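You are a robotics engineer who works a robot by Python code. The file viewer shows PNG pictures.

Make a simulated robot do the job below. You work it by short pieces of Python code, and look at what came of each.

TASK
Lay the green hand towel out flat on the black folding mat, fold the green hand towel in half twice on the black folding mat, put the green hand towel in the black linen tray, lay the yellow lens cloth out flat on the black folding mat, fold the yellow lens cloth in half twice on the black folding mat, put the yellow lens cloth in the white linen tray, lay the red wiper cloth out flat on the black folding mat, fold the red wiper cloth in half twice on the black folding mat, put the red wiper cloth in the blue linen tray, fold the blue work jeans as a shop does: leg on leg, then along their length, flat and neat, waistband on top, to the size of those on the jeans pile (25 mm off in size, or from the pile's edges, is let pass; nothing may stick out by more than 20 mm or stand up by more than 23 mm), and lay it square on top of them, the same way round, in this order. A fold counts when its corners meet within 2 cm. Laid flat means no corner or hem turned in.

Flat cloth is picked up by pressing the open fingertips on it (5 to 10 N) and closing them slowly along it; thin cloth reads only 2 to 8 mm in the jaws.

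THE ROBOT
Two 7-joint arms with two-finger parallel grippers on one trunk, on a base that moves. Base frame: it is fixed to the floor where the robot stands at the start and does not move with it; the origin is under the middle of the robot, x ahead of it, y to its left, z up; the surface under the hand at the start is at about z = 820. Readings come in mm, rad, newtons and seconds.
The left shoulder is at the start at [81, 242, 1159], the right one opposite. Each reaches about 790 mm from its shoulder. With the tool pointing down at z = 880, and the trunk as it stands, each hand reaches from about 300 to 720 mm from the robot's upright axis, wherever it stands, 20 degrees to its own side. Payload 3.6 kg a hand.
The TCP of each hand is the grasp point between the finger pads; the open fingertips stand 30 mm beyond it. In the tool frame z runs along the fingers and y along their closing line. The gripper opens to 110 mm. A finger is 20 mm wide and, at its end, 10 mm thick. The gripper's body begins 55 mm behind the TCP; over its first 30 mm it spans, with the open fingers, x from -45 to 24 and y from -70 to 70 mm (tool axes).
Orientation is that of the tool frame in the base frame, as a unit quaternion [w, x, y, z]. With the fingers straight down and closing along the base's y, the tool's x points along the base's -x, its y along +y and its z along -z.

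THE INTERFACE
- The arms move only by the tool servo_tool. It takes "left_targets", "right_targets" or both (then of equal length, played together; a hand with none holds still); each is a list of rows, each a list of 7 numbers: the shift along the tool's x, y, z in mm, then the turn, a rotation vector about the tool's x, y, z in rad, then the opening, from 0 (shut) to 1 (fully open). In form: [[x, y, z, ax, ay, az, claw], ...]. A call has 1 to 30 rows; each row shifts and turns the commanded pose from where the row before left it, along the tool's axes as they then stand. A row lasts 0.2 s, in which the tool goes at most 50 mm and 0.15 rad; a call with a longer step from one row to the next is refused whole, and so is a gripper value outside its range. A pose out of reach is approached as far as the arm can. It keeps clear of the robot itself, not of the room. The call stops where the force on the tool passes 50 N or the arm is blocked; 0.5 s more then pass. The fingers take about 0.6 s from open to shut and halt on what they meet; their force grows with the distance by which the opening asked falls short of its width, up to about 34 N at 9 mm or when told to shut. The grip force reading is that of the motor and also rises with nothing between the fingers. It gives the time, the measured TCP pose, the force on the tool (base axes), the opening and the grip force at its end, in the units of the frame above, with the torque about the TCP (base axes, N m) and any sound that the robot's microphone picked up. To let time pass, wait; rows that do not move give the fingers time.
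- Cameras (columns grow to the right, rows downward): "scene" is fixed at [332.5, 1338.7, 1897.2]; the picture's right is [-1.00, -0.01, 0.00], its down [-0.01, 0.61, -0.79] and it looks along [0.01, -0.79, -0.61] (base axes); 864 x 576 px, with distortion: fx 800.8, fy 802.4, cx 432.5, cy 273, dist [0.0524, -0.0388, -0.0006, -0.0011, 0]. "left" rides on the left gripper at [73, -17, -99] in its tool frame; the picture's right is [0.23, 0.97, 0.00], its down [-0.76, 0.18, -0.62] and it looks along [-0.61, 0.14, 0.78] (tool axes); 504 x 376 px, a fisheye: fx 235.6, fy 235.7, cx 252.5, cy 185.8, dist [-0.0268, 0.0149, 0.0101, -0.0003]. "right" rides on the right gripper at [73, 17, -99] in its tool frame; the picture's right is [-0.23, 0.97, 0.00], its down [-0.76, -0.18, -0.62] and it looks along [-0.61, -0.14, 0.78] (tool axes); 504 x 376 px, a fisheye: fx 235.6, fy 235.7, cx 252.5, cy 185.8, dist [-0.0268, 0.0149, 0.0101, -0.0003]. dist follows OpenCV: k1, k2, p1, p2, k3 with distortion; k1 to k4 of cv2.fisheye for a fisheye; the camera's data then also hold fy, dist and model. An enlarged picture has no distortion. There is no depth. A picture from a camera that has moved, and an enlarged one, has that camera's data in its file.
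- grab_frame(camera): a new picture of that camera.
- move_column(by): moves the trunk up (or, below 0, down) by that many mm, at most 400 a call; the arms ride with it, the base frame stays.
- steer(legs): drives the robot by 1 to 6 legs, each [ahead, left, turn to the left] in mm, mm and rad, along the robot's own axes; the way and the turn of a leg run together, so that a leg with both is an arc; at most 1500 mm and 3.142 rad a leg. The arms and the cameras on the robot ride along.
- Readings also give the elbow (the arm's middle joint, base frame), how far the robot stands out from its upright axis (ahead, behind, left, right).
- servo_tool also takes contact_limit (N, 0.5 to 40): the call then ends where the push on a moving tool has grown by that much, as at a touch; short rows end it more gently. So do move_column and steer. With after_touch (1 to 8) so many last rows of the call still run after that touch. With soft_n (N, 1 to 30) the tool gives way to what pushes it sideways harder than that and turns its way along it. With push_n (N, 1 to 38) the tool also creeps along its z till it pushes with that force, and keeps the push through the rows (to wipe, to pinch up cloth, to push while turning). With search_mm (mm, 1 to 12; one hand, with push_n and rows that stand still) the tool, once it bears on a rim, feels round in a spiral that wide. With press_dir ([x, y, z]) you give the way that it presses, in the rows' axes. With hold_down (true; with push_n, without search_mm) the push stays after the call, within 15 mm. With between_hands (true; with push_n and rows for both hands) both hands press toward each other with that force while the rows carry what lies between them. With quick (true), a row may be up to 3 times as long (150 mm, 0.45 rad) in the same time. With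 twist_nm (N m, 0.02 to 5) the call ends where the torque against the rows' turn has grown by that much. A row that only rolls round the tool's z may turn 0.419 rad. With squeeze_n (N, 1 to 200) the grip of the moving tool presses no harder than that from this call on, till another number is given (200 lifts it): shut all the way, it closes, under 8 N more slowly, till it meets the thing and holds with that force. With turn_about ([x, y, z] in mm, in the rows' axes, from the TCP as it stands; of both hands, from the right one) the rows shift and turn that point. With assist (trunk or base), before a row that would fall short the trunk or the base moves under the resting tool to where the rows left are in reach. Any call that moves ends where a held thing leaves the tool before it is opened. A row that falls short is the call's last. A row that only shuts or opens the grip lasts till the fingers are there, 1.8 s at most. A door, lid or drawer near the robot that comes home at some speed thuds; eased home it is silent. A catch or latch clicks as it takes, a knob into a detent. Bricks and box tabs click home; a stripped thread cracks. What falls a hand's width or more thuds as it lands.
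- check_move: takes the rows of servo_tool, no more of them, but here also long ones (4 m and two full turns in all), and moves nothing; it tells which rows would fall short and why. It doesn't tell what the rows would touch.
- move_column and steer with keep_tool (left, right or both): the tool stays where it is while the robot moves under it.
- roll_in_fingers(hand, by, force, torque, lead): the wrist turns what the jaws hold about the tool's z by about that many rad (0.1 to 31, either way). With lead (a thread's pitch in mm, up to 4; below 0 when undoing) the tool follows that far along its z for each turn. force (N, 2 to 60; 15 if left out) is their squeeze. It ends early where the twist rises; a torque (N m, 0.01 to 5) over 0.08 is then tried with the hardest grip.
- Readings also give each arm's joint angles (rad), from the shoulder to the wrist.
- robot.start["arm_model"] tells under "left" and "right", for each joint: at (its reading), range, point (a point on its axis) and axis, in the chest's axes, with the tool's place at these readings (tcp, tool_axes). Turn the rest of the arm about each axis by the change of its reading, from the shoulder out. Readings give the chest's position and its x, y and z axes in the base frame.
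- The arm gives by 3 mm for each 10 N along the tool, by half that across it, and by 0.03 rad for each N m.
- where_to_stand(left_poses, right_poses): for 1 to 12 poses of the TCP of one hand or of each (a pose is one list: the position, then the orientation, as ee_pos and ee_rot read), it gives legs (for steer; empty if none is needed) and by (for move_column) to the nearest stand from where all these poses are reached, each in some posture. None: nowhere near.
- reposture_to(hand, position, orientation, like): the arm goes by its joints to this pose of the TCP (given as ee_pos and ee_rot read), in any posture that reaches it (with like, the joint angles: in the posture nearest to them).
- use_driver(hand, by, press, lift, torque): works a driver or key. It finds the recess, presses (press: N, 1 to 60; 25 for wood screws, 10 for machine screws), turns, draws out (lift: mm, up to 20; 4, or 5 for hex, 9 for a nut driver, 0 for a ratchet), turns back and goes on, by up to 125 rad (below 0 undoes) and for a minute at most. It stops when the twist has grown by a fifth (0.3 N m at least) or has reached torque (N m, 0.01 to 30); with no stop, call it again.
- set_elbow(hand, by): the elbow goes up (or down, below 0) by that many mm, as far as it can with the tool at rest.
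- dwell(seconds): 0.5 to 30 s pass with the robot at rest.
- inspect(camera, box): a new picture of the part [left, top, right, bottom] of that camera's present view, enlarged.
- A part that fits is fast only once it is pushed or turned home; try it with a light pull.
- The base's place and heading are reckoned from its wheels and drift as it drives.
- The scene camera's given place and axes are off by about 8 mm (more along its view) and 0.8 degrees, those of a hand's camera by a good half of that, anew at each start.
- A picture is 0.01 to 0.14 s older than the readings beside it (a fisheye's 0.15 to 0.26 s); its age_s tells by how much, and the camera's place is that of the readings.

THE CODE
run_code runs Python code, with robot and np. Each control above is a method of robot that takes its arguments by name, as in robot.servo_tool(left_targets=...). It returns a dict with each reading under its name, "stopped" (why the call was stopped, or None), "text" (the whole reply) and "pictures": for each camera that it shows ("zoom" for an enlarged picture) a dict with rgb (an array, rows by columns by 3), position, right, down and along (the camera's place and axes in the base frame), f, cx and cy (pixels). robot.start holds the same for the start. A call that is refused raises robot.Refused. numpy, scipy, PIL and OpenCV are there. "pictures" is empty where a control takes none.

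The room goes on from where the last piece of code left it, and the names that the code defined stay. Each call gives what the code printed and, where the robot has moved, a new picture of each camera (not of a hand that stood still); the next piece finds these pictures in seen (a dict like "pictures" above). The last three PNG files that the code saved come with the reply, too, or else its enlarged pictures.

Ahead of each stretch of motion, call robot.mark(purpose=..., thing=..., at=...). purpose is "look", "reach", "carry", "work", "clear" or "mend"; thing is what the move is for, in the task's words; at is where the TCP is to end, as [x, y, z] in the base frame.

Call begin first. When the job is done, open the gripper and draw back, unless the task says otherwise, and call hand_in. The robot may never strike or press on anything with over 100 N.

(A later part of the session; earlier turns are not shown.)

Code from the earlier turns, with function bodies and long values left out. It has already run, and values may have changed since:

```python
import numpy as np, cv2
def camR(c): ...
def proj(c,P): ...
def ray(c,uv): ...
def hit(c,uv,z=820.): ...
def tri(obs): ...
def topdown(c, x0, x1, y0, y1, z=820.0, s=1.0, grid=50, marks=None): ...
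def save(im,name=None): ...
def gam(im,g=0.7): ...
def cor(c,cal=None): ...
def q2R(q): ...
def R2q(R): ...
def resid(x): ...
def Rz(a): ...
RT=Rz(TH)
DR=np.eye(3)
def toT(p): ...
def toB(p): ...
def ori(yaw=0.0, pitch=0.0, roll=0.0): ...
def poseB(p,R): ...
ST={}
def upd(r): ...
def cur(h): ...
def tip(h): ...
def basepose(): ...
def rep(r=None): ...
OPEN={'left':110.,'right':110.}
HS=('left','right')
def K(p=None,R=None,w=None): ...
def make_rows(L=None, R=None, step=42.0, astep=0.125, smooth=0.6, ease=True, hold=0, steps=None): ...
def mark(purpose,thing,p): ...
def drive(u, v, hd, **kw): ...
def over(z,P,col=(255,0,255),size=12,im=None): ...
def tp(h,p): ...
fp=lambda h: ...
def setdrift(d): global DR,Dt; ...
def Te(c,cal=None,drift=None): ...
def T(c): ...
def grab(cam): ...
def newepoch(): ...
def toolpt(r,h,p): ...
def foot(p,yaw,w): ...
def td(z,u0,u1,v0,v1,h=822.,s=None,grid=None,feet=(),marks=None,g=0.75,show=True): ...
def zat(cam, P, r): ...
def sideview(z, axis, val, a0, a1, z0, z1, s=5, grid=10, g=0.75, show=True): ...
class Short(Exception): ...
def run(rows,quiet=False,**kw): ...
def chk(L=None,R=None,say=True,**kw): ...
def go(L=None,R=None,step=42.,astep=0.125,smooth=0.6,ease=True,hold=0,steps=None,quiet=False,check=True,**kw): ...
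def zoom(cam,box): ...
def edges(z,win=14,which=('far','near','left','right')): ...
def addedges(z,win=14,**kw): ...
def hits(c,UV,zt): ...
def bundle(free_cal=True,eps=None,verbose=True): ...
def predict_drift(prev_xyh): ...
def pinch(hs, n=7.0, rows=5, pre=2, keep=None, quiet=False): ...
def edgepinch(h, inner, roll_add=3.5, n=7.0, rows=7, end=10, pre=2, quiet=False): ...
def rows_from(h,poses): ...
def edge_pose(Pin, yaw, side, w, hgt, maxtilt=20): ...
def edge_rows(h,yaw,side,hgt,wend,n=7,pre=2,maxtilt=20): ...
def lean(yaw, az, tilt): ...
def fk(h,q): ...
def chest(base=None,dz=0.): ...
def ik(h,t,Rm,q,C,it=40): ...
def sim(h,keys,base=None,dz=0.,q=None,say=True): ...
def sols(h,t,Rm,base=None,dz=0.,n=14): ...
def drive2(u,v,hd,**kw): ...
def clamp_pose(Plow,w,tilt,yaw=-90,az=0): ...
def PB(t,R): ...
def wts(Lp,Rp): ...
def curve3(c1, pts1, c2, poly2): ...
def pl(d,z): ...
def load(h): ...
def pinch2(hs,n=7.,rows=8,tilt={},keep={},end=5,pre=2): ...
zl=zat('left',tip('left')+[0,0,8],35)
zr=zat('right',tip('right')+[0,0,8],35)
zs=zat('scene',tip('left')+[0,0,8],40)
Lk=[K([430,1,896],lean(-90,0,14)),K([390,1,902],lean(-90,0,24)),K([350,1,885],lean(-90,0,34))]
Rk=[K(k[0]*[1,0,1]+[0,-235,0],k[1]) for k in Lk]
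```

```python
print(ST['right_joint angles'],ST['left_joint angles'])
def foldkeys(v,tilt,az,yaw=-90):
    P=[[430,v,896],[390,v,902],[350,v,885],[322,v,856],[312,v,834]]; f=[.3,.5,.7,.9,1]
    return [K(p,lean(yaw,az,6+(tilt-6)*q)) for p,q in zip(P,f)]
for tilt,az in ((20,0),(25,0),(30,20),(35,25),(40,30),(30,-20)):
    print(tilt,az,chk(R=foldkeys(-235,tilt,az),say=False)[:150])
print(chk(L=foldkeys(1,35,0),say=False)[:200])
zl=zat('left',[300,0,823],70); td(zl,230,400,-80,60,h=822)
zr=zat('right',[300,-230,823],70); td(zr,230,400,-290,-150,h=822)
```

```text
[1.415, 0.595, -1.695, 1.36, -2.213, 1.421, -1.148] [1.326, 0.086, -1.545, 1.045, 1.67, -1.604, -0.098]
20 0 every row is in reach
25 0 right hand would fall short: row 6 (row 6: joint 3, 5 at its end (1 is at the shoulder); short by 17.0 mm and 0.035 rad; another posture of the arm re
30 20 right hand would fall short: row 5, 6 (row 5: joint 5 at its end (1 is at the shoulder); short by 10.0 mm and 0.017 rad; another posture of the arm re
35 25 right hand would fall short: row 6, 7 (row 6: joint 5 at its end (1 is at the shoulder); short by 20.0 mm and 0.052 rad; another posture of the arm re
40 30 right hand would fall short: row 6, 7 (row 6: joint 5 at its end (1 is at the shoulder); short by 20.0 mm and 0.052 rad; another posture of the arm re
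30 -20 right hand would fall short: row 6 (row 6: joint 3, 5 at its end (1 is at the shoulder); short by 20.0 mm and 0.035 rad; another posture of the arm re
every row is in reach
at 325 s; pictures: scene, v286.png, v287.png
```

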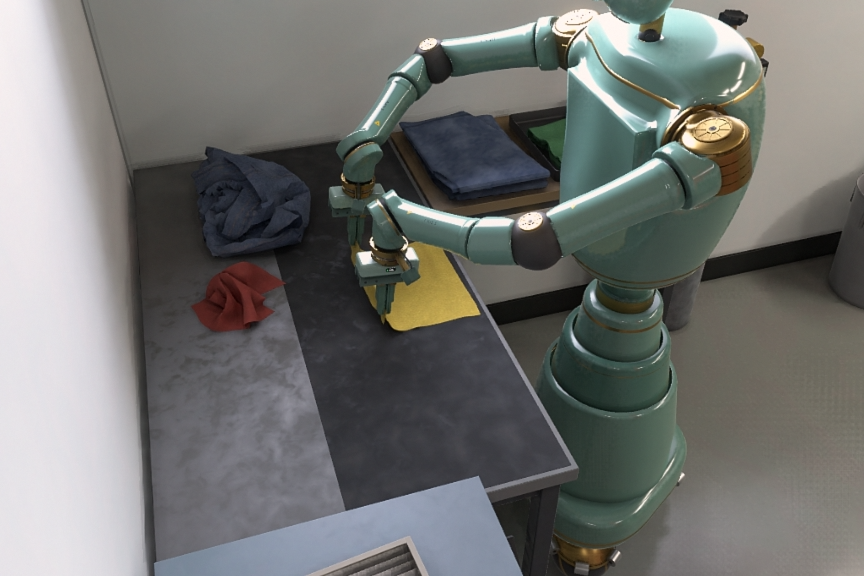

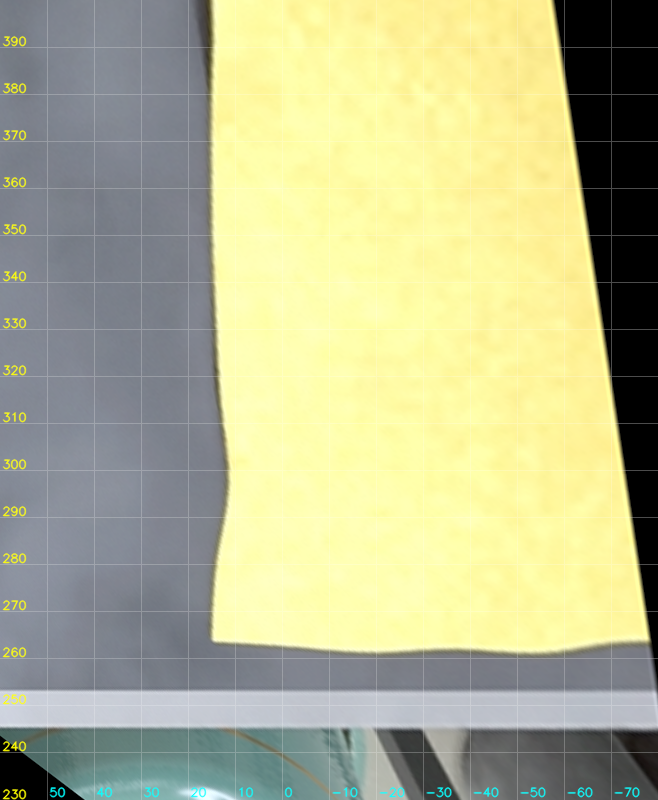

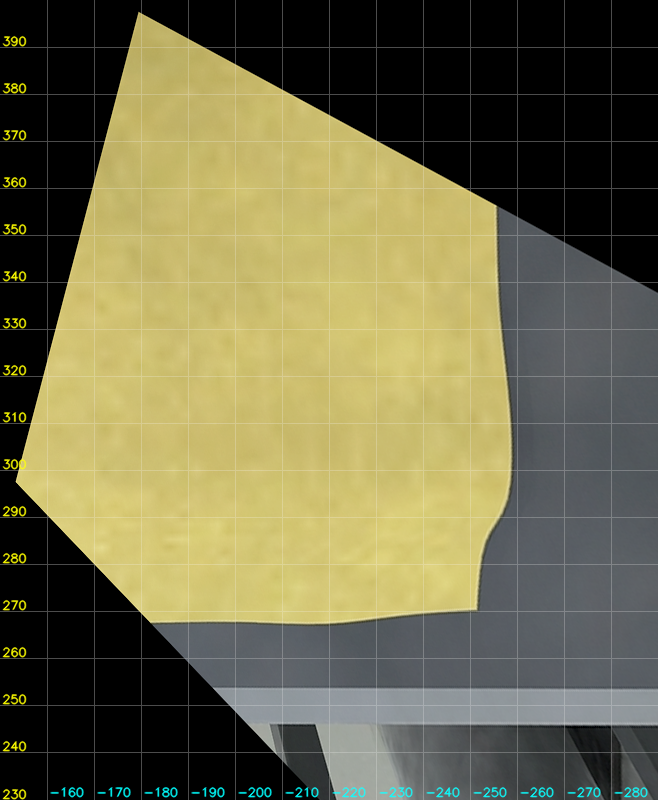

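```python
def swivel(h,dz_elb,base=None,dz=0.,q=None,t=None,R=None):
    C=chest(base,dz); q=np.array(ST[h+'_joint angles'] if q is None else q); P,Rm,ax,pt=fk(h,q)
    R=C[1]@Rm; t=C[0]+C[1]@P+30*R[:,2]; z0=(C[0]+C[1]@pt[3])[2]
    for i in range(200):
        P,Rm,ax,pt=fk(h,q); J=np.vstack([np.cross(ax,P-pt).T/300,ax.T]); n=np.linalg.svd(J)[2][-1]
        e=(C[0]+C[1]@pt[3])[2]
        if abs(e-z0)>=abs(dz_elb): break
        e2=(C[0]+C[1]@fk(h,q+n*.01)[3][3])[2]
        q=q+n*.03*np.sign((e2-e)*dz_elb); q=ik(h,t,R,q,C)[0]
    return q
for d in (-60,-120,-180):
    q=swivel('right',d); print(d,q.round(2)); sim('right',foldkeys(-236,40,0)[2::2],q=q)
```

```text
-60 [ 1.13  0.57 -1.22  1.36 -2.61  1.73 -1.37]
[ 350. -236.  885.] err 11 [ 1.92  0.64 -2.54  2.17 -2.83  1.06  0.14] elbow [ 220. -433. 1290.] wrist [ 249. -234. 1082.]
[ 312. -236.  834.] err 94 [ 1.82  0.51 -2.54  2.1  -2.83  1.13  0.22] elbow [ 243. -398. 1267.] wrist [ 244. -209. 1049.]
-120 [ 0.99  0.51 -0.98  1.36 -2.85  1.89 -1.52]
[ 350. -236.  885.] err 11 [ 1.92  0.64 -2.54  2.17 -2.83  1.06  0.14] elbow [ 220. -433. 1290.] wrist [ 249. -234. 1082.]
[ 312. -236.  834.] err 94 [ 1.82  0.51 -2.54  2.1  -2.83  1.13  0.22] elbow [ 243. -398. 1267.] wrist [ 244. -209. 1049.]
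-180 [ 0.99  0.51 -0.98  1.36 -2.85  1.89 -1.52]
[ 350. -236.  885.] err 11 [ 1.92  0.64 -2.54  2.17 -2.83  1.06  0.14] elbow [ 220. -433. 1290.] wrist [ 249. -234. 1082.]
[ 312. -236.  834.] err 94 [ 1.82  0.51 -2.54  2.1  -2.83  1.13  0.22] elbow [ 243. -398. 1267.] wrist [ 244. -209. 1049.]
at 325 s; pictures: none, as the robot has not moved
```

```python
def foldkeys(v,tilt,az,uend,yaw=-90):
    P=[[432,v,895],[392,v,901],[355,v,885],[uend+10,v,858],[uend,v,836]]; f=[.3,.5,.7,.9,1]
    return [K(p,lean(yaw,az,6+(tilt-6)*q)) for p,q in zip(P,f)]
mark('work','yellow lens cloth',[310,-1,836])
go(L=foldkeys(-0.5,28,0,311),R=foldkeys(-236,20,0,318),step=18,hold=2)
zl=zat('left',[320,0,830],75); td(zl,230,430,-100,60,h=822)
zr=zat('right',[320,-230,830],80); td(zr,230,430,-290,-130,h=822)
zs=zat('scene',[330,0,835],80); save(gam(zs['rgb']))
```

```text
L tip [310.   -0.6 835.1] z-ax [ 0.46 -0.   -0.89] yaw -90 w 2.1 F [-0.  -0.4  0.7] grip 29.2 elb [ 235.  280. 1105.]
R tip [ 319.4 -237.3  837.1] z-ax [ 0.34  0.01 -0.94] yaw -91 w 2.3 F [-0.1  0.   0.4] grip 34.3 elb [ 157. -490. 1162.]
t 328.4 base [-89.153 -16.94    0.   ]
at 328 s; pictures: scene, right, left, v288.png, v289.png, v290.png
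```

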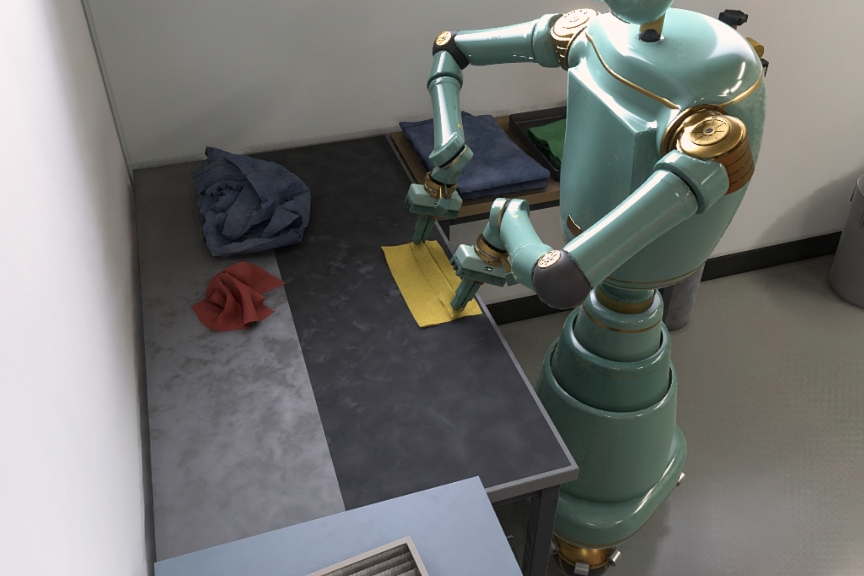

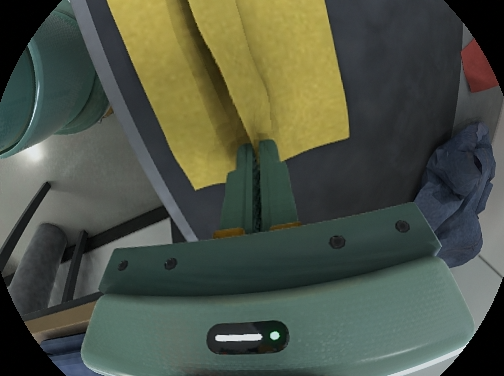

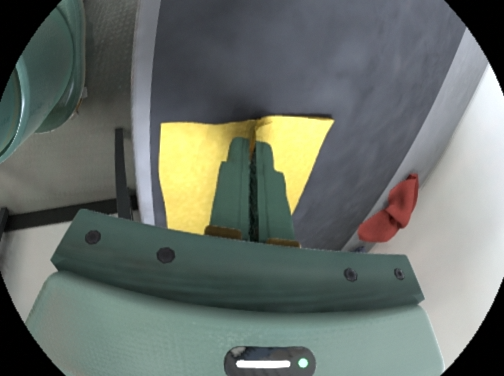

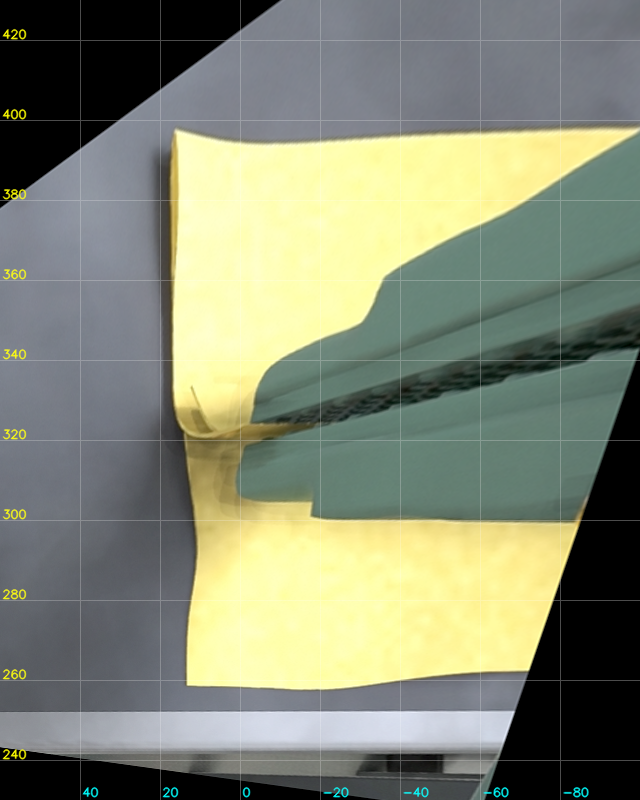

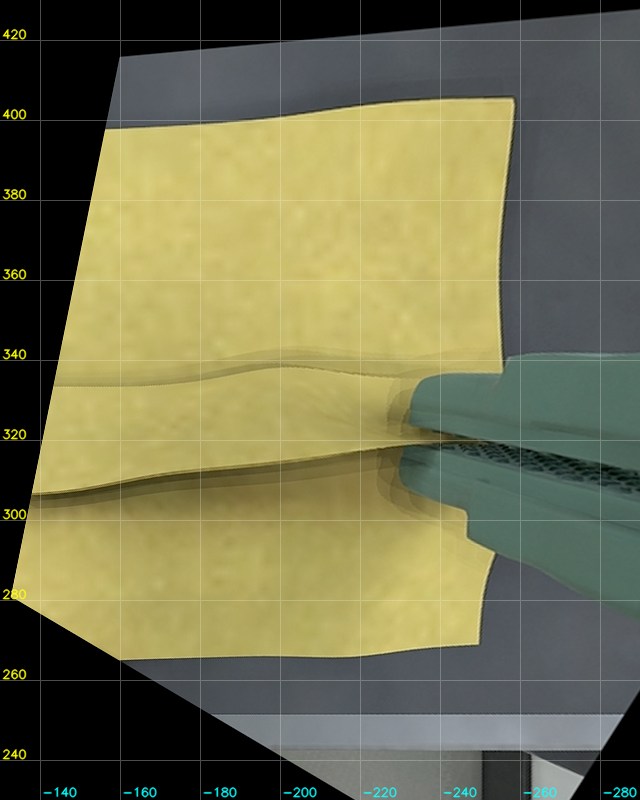

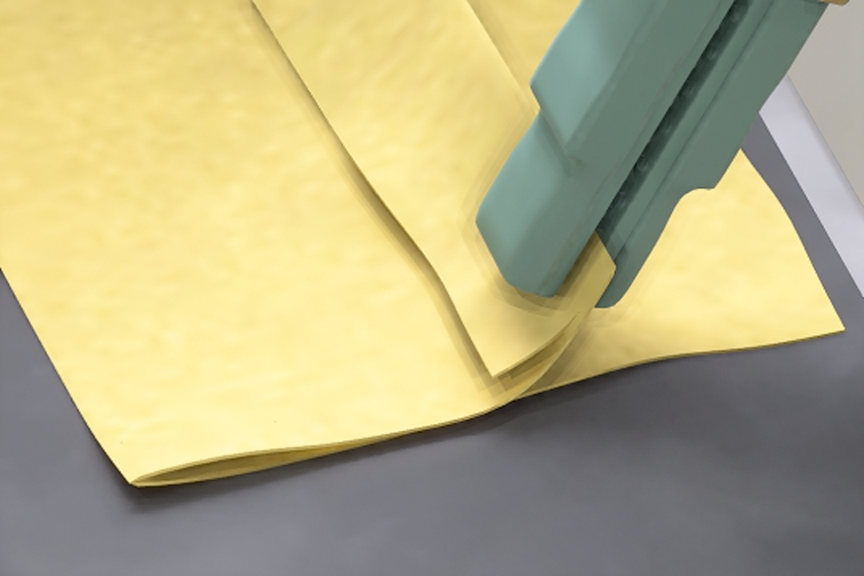

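```python
mark('clear','yellow lens cloth',[300,0,880])
pl_,pr_=tip('left').copy(),tip('right').copy()
go(L=[K(pl_+[-3,0,3],None,14),K(pl_+[-10,0,12],None,30),K(pl_+[-15,0,45],lean(-90,0,20))],R=[K(pr_+[-4,0,2],None,14),K(pr_+[-10,0,11],None,30),K(pr_+[-10,0,45],lean(-90,0,10))],steps=[4,8,25],smooth=0.3,hold=3)
zl=zat('left',[320,0,830],75); td(zl,230,430,-100,60,h=823)
zr=zat('right',[320,-200,830],100); td(zr,230,430,-290,-100,h=823)
zs=zat('scene',[330,-100,830],150); save(gam(zs['rgb']))
```

```text
L tip [295.   -0.3 881.8] z-ax [ 0.35  0.   -0.94] yaw -90 w 30.2 F [0.3 0.3 0.3] grip 0.0 elb [ 246.  283. 1137.]
R tip [ 308.4 -236.1  881.5] z-ax [ 0.17 -0.   -0.98] yaw -90 w 30.3 F [ 0.2 -0.3 -0.2] grip 0.0 elb [ 174. -487. 1199.]
t 330.1 base [-89.153 -16.94    0.   ]
at 330 s; pictures: scene, right, left, v291.png, v292.png, v293.png
```

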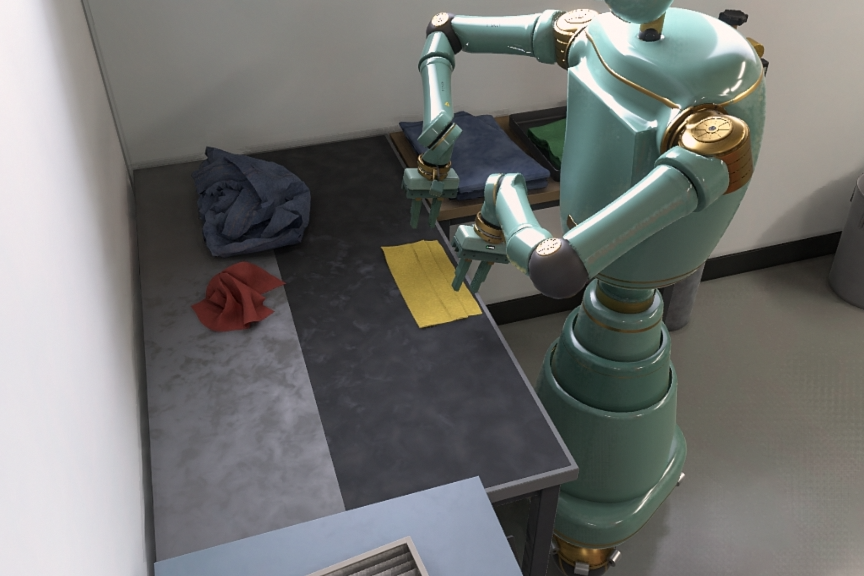

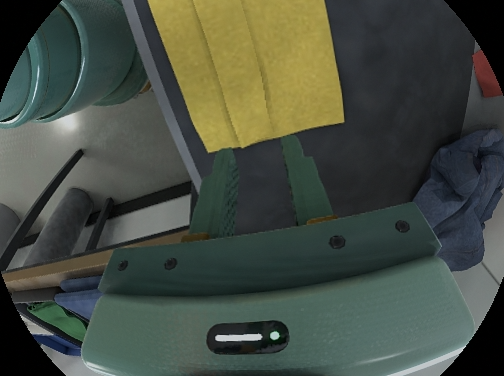

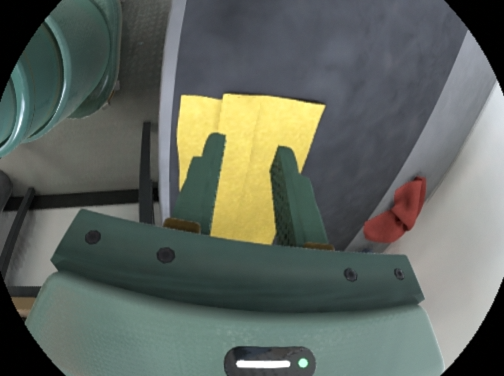

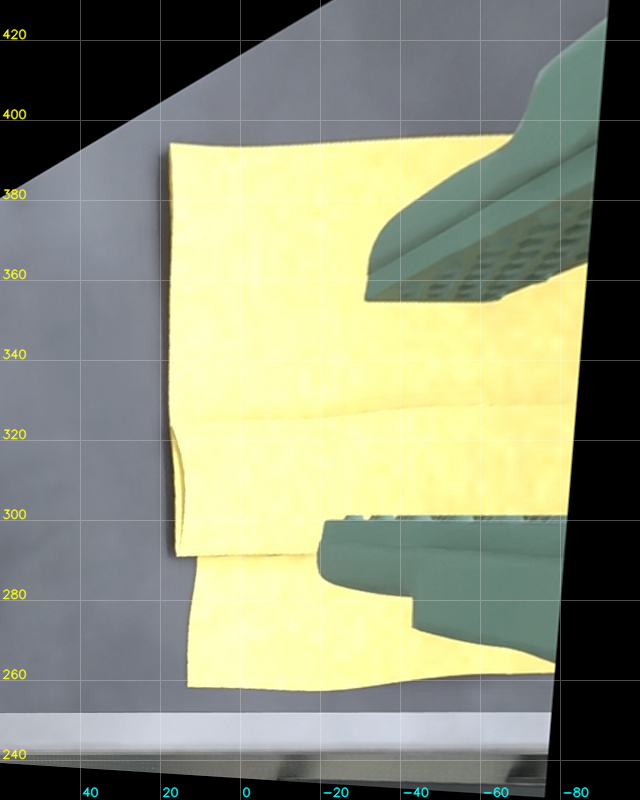

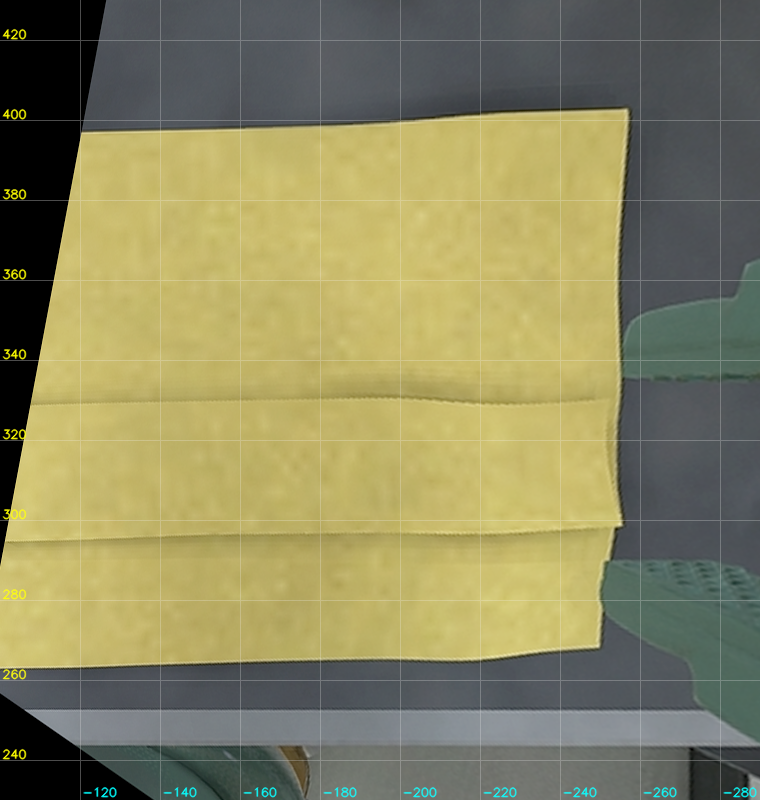

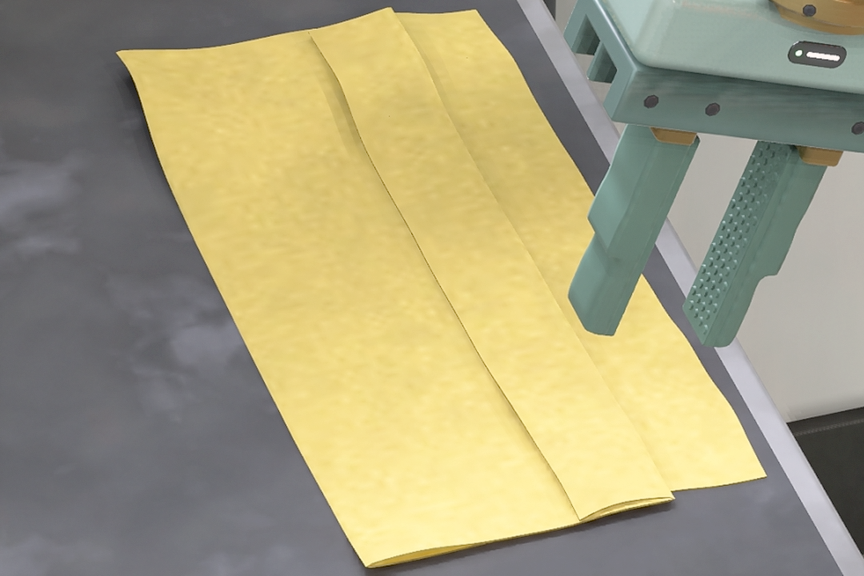

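```python
mark('mend','yellow lens cloth',[354,-3,824])
go(L=[K([350,-3,850],ori(-90,0,0.3),25),K([354,-3,827])],R=[K([355,-236,850],ori(-90,0,0.5),25),K([359,-236,826])],steps=[30,12],smooth=0.3,quiet=True)
run({h+'_targets':[[0,0,0,0,0,0,OPEN[h]/110]]*3 for h in HS},push_n=6)
for h in HS: load(h)
zl=zat('left',[330,0,825],55); td(zl,250,410,-60,40,h=823)
zr=zat('right',[330,-230,825],55); td(zr,250,410,-280,-180,h=823)
```

```text
L tip [355.8  -2.9 821.2] z-ax [ 0.01  0.   -1.  ] yaw -90 w 25.2 F [-0.2 -0.2  2.4] grip 0.0 elb [ 241.  257. 1113.]
R tip [ 360.5 -236.1  822.4] z-ax [ 0.01 -0.01 -1.  ] yaw -90 w 23.0 F [-1.3 -0.9  6.1] grip 1.2 elb [ 205. -445. 1172.]
t 333.0 base [-89.153 -16.94    0.   ]
left Fz 2.4 torque [ 0.058 -0.002  0.   ] centre of load along +y 1 mm y-axis [ 1.    -0.003  0.007]
right Fz 6.1 torque [-0.     0.091  0.011] centre of load along +y -15 mm y-axis [ 1.    -0.002  0.013]
at 333 s; pictures: scene, right, left, v294.png, v295.png
```

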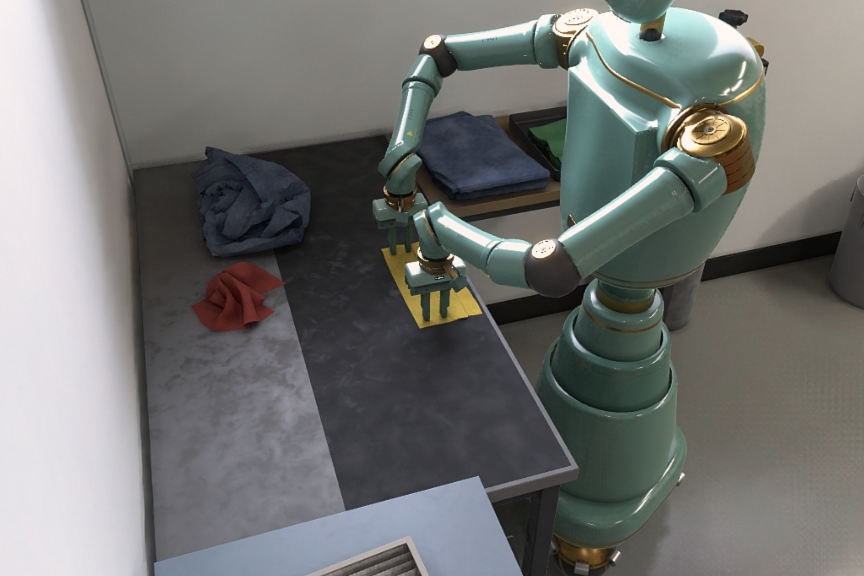

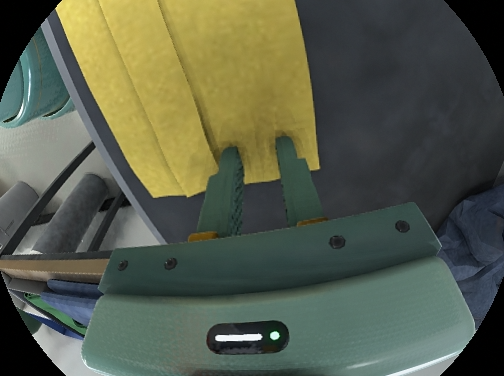

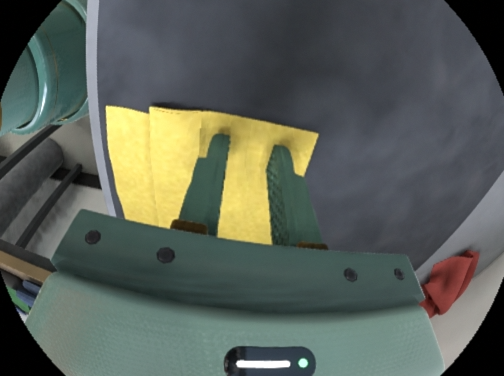

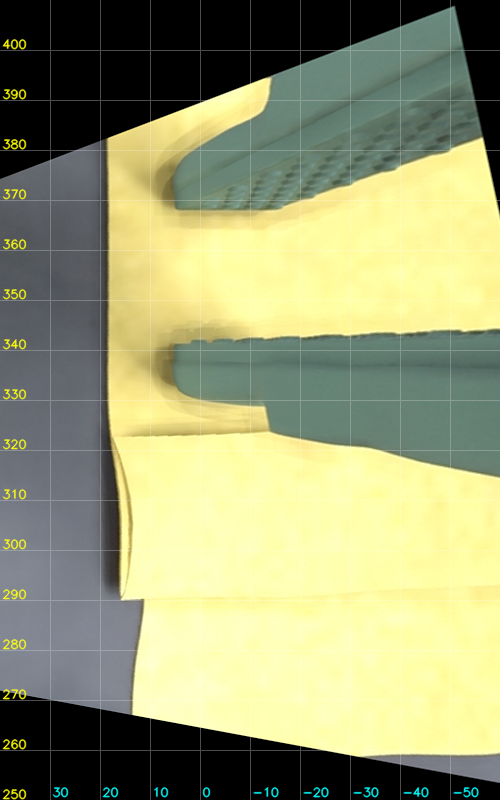

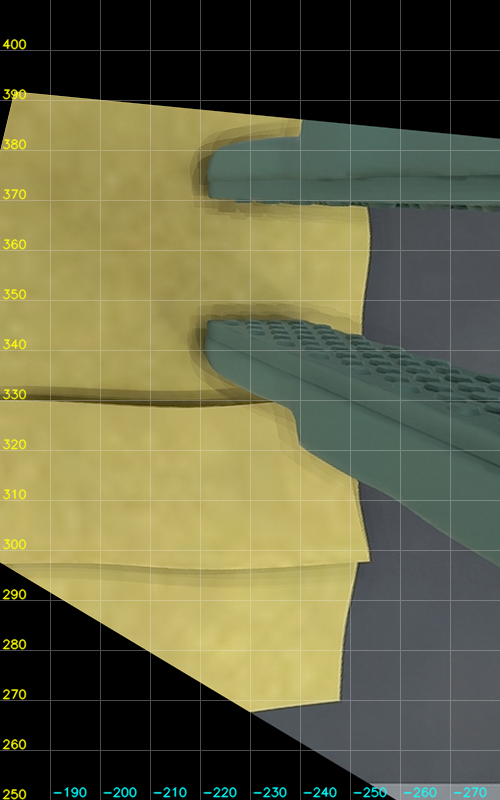

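```python
def stroke(hs,w1,n=6.,rows=5,tilt={},untilt={},side={},pre=2):
    kw={}
    for h in hs:
        w0=OPEN[h]; dy=side.get(h,-1)*(w1-w0)/2/rows
        kw[h+'_targets']=[[0,0,0,tilt.get(h,0)/max(pre,1),0,0,w0/110]]*pre+[[0,dy,0,untilt.get(h,0)/rows,0,0,(w0+(w1-w0)*(i+1)/rows)/110] for i in range(rows)]
    return run(kw,push_n=n)
mark('mend','yellow lens cloth',[313,-3,823])
stroke(HS,62,6,5,tilt={'left':.019,'right':.033},untilt={'left':-.004,'right':-.007})
for h in HS: load(h)
zl=zat('left',[315,0,825],60); td(zl,240,410,-80,40,h=823)
zr=zat('right',[315,-220,825],70); td(zr,240,410,-280,-140,h=823)
zs=zat('scene',[320,-30,830],90); save(gam(zs['rgb']))
```

```text
L tip [335.8  -4.  821.9] z-ax [-0.01  0.   -1.  ] yaw -90 w 61.7 F [1.3 0.1 4.2] grip 0.1 elb [ 240.  258. 1110.]
R tip [ 340.3 -234.6  822.7] z-ax [-0. -0. -1.] yaw -90 w 61.8 F [ 1.3 -0.   5. ] grip 0.0 elb [ 200. -450. 1167.]
t 334.9 base [-89.153 -16.94    0.   ]
left Fz 4.2 torque [ 0.014 -0.126 -0.03 ] centre of load along +y 30 mm y-axis [ 1.    -0.002 -0.006]
right Fz 5.0 torque [ 0.002 -0.111 -0.01 ] centre of load along +y 22 mm y-axis [ 1.     0.002 -0.003]
at 335 s; pictures: scene, right, left, v296.png, v297.png, v298.png
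```

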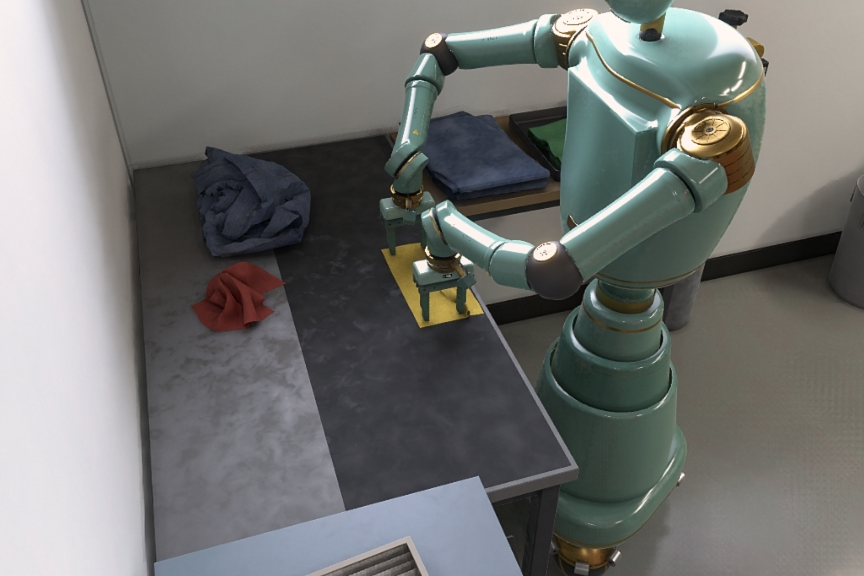

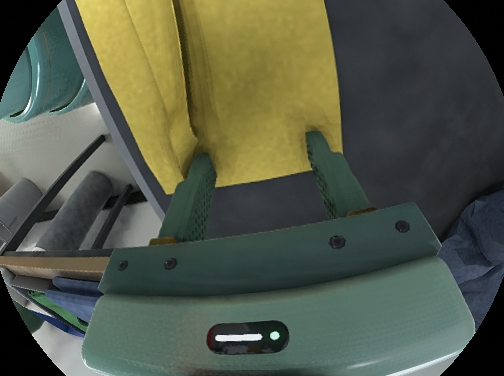

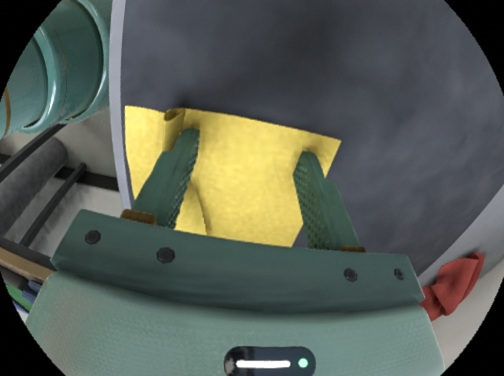

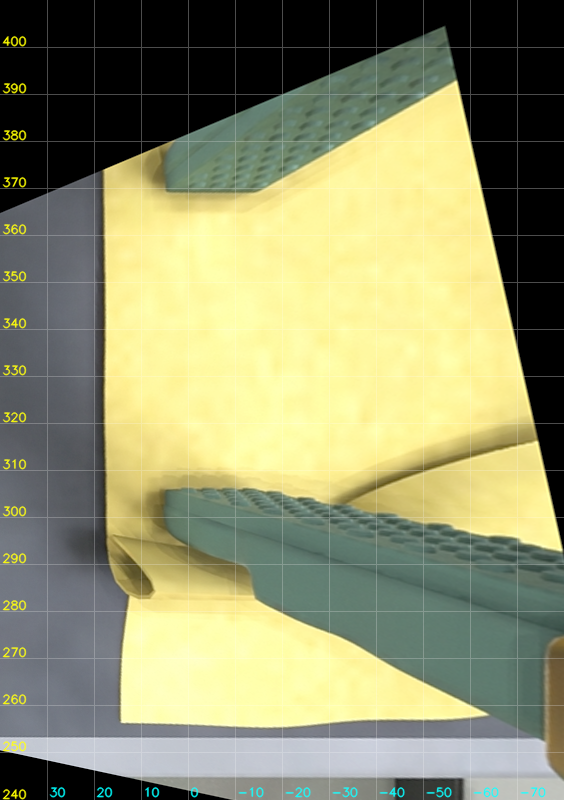

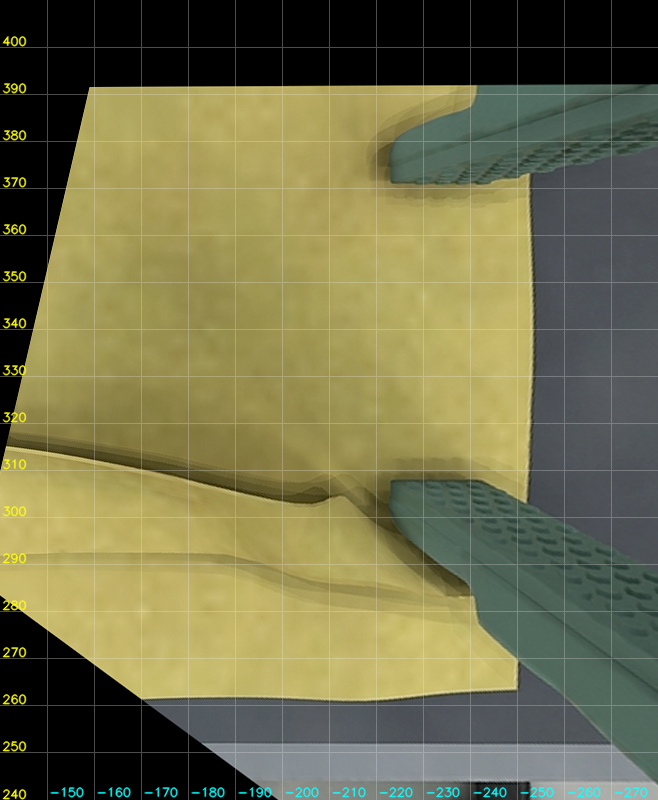

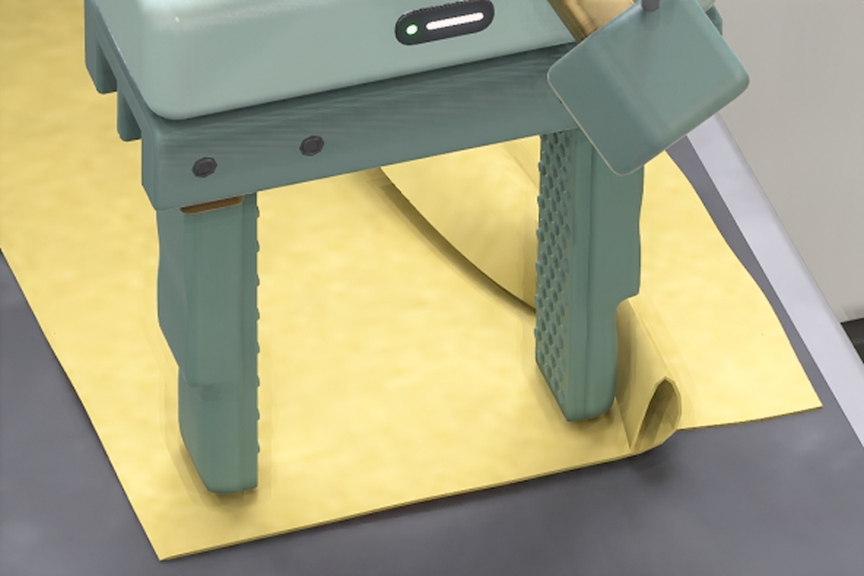

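```python
stroke(HS,106,6,6,untilt={'left':-.003,'right':-.004},pre=0)
zs=zat('scene',[300,-100,830],150); save(gam(zs['rgb']))
zl=zat('left',[300,-30,825],90); td(zl,230,410,-130,40,h=823)
zr=zat('right',[300,-190,825],90); td(zr,230,410,-280,-100,h=823)
```

```text
L tip [313.9  -4.6 821.9] z-ax [-0. -0. -1.] yaw -90 w 105.3 F [ 1.2 -0.6  5.1] grip 0.1 elb [ 238.  271. 1112.]
R tip [ 318.7 -236.3  821.5] z-ax [-0.  0. -1.] yaw -90 w 106.5 F [ 0.6 -0.3  5.6] grip 0.1 elb [ 189. -458. 1173.]
t 336.6 base [-89.153 -16.94    0.   ]
at 337 s; pictures: scene, right, left, v299.png, v300.png, v301.png
```

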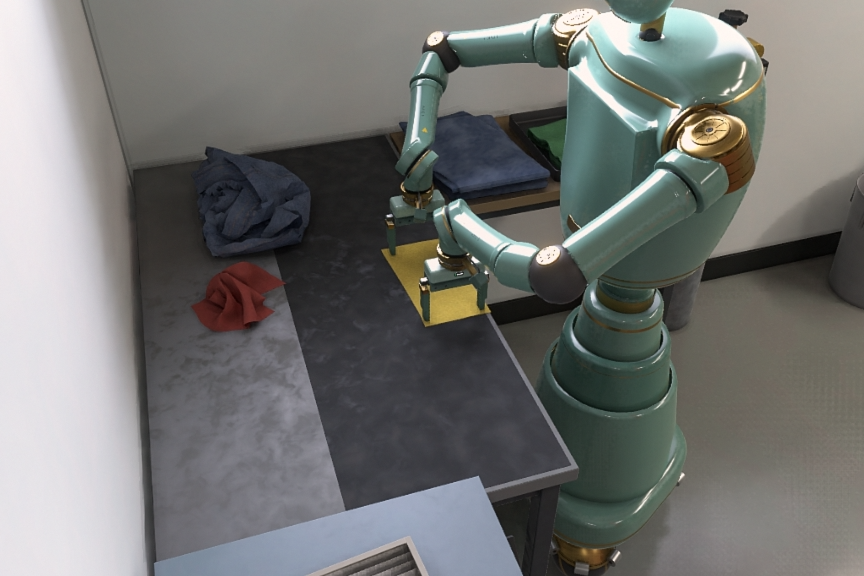

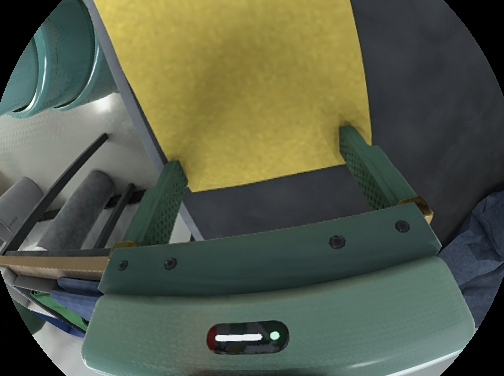

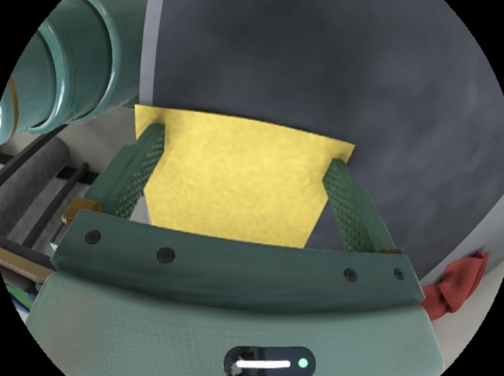

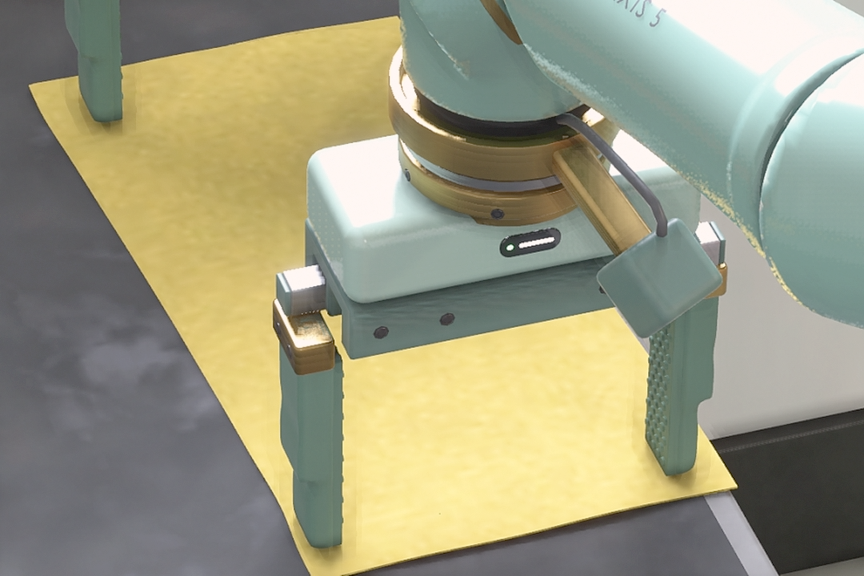

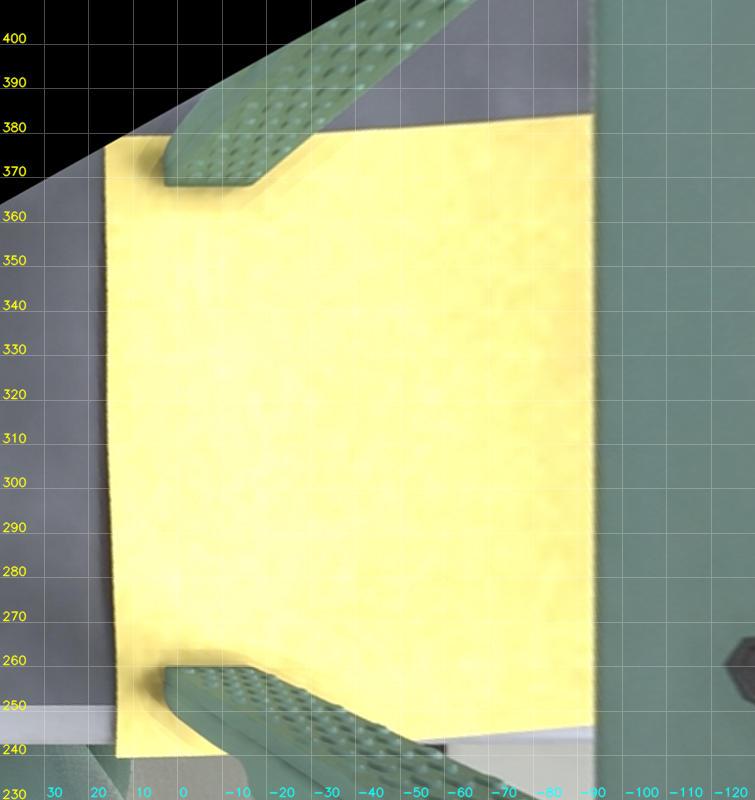

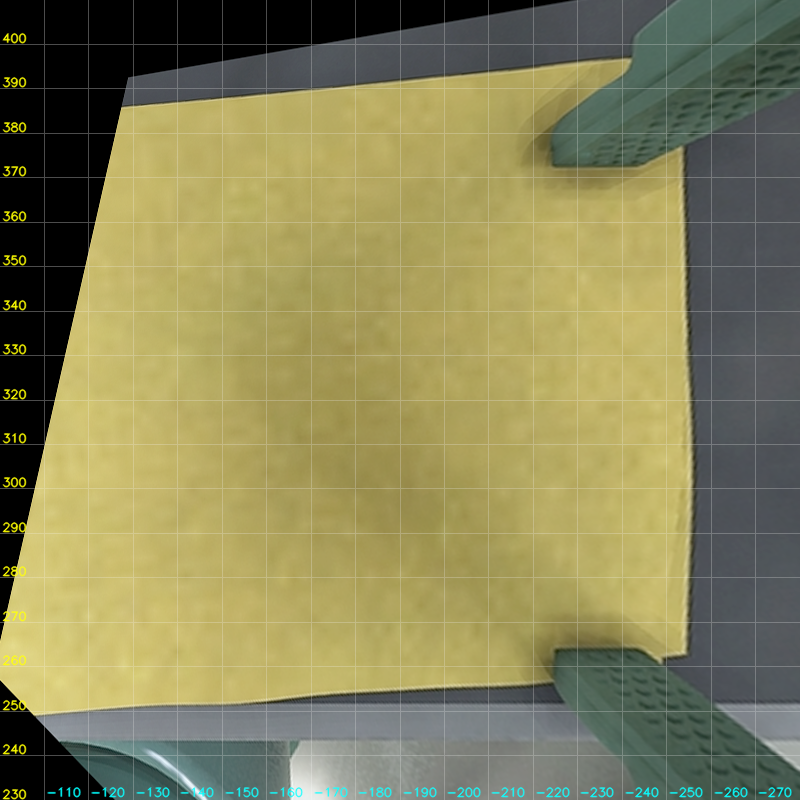

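```python
mark('work','yellow lens cloth',tip('left')+[22,0,0])
rows,_=make_rows(L=[K(tip('left')+[22,0,0],Rz(np.radians(-3))@cur('left')[1])],R=[K(tip('right')+[8,0,0],Rz(np.radians(-3))@cur('right')[1])],step=6,ease=False)
run(rows,push_n=4,quiet=True)
mark('clear','yellow lens cloth',[340,120,900])
go(L=[K(tip('left')+[0,0,25]),K([340,110,900],ori(-90),60)],R=[K(tip('right')+[0,0,25]),K([335,-170,890],ori(-60),70)],steps=[22,42],hold=2)
zs=zat('scene',[320,-110,830],160); td(zs,230,420,-290,50,h=823)
zl=zat('left',[320,0,825],85); save(gam(zl['rgb']))
zr=zat('right',[300,-220,825],70); save(gam(zr['rgb']))
```

```text
L tip [339.4 110.5 899. ] z-ax [-0.  0. -1.] yaw -90 w 60.3 F [0.2 0.3 0.4] grip 0.1 elb [ 223.  376. 1167.]
R tip [ 335.9 -169.3  888.3] z-ax [-0.01 -0.   -1.  ] yaw -60 w 69.5 F [ 0.   1.4 -0.5] grip 0.0 elb [ 233. -419. 1211.]
t 339.9 base [-89.153 -16.94    0.   ]
at 340 s; pictures: scene, right, left, v302.png, v303.png, v304.png
```

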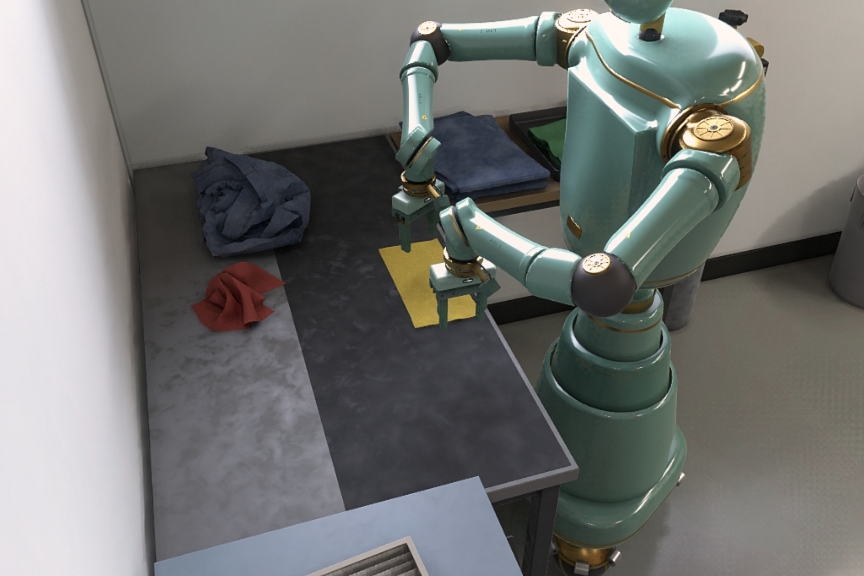

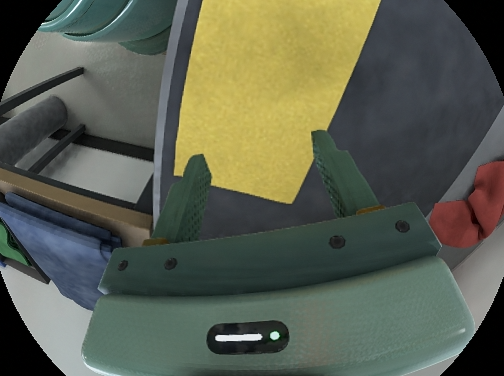

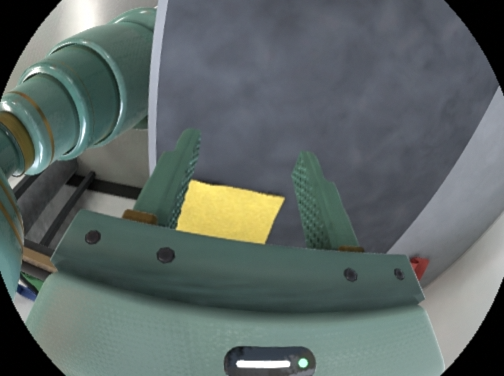

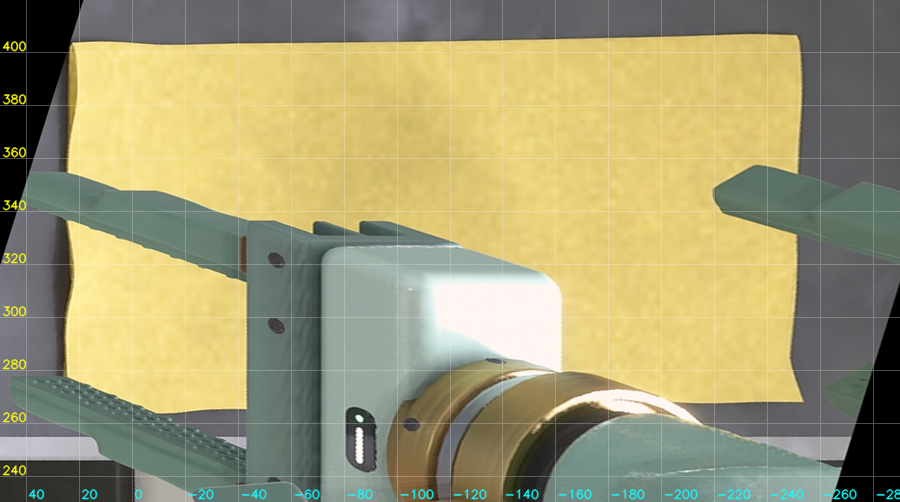

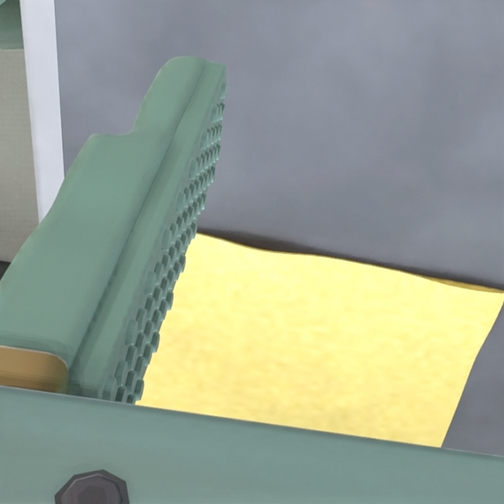

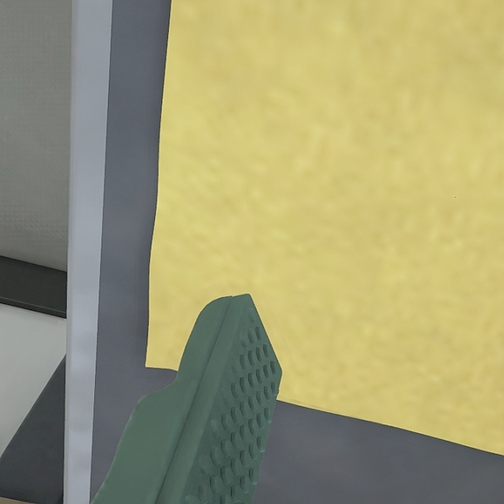

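```python
mark('reach','yellow lens cloth',[320,8,826])
go(L=[K([350,250,960],ori(-90),60)],R=[K([325,-40,885],ori(-15),40),K([320,8,850],ori(0),26)],hold=2)
zr=zat('right',[300,5,823],55); td(zr,240,380,-50,50,h=822); save(gam(zr['rgb']))
zr2=zat('right',[280,-200,823],70); save(gam(zr2['rgb']))
```

```text
L tip [349.1 249.3 959.7] z-ax [ 0.    0.01 -1.  ] yaw -90 w 60.3 F [ 0.2 -0.7 -0.2] grip 0.0 elb [ 160.  464. 1209.]
R tip [320.6   9.  848.7] z-ax [-0.  0. -1.] yaw -0 w 25.4 F [-0.3  0.5  0.2] grip 0.1 elb [ 270. -249. 1195.]
t 342.5 base [-89.153 -16.94    0.   ]
at 343 s; pictures: scene, right, left, v305.png, v306.png, v307.png
```

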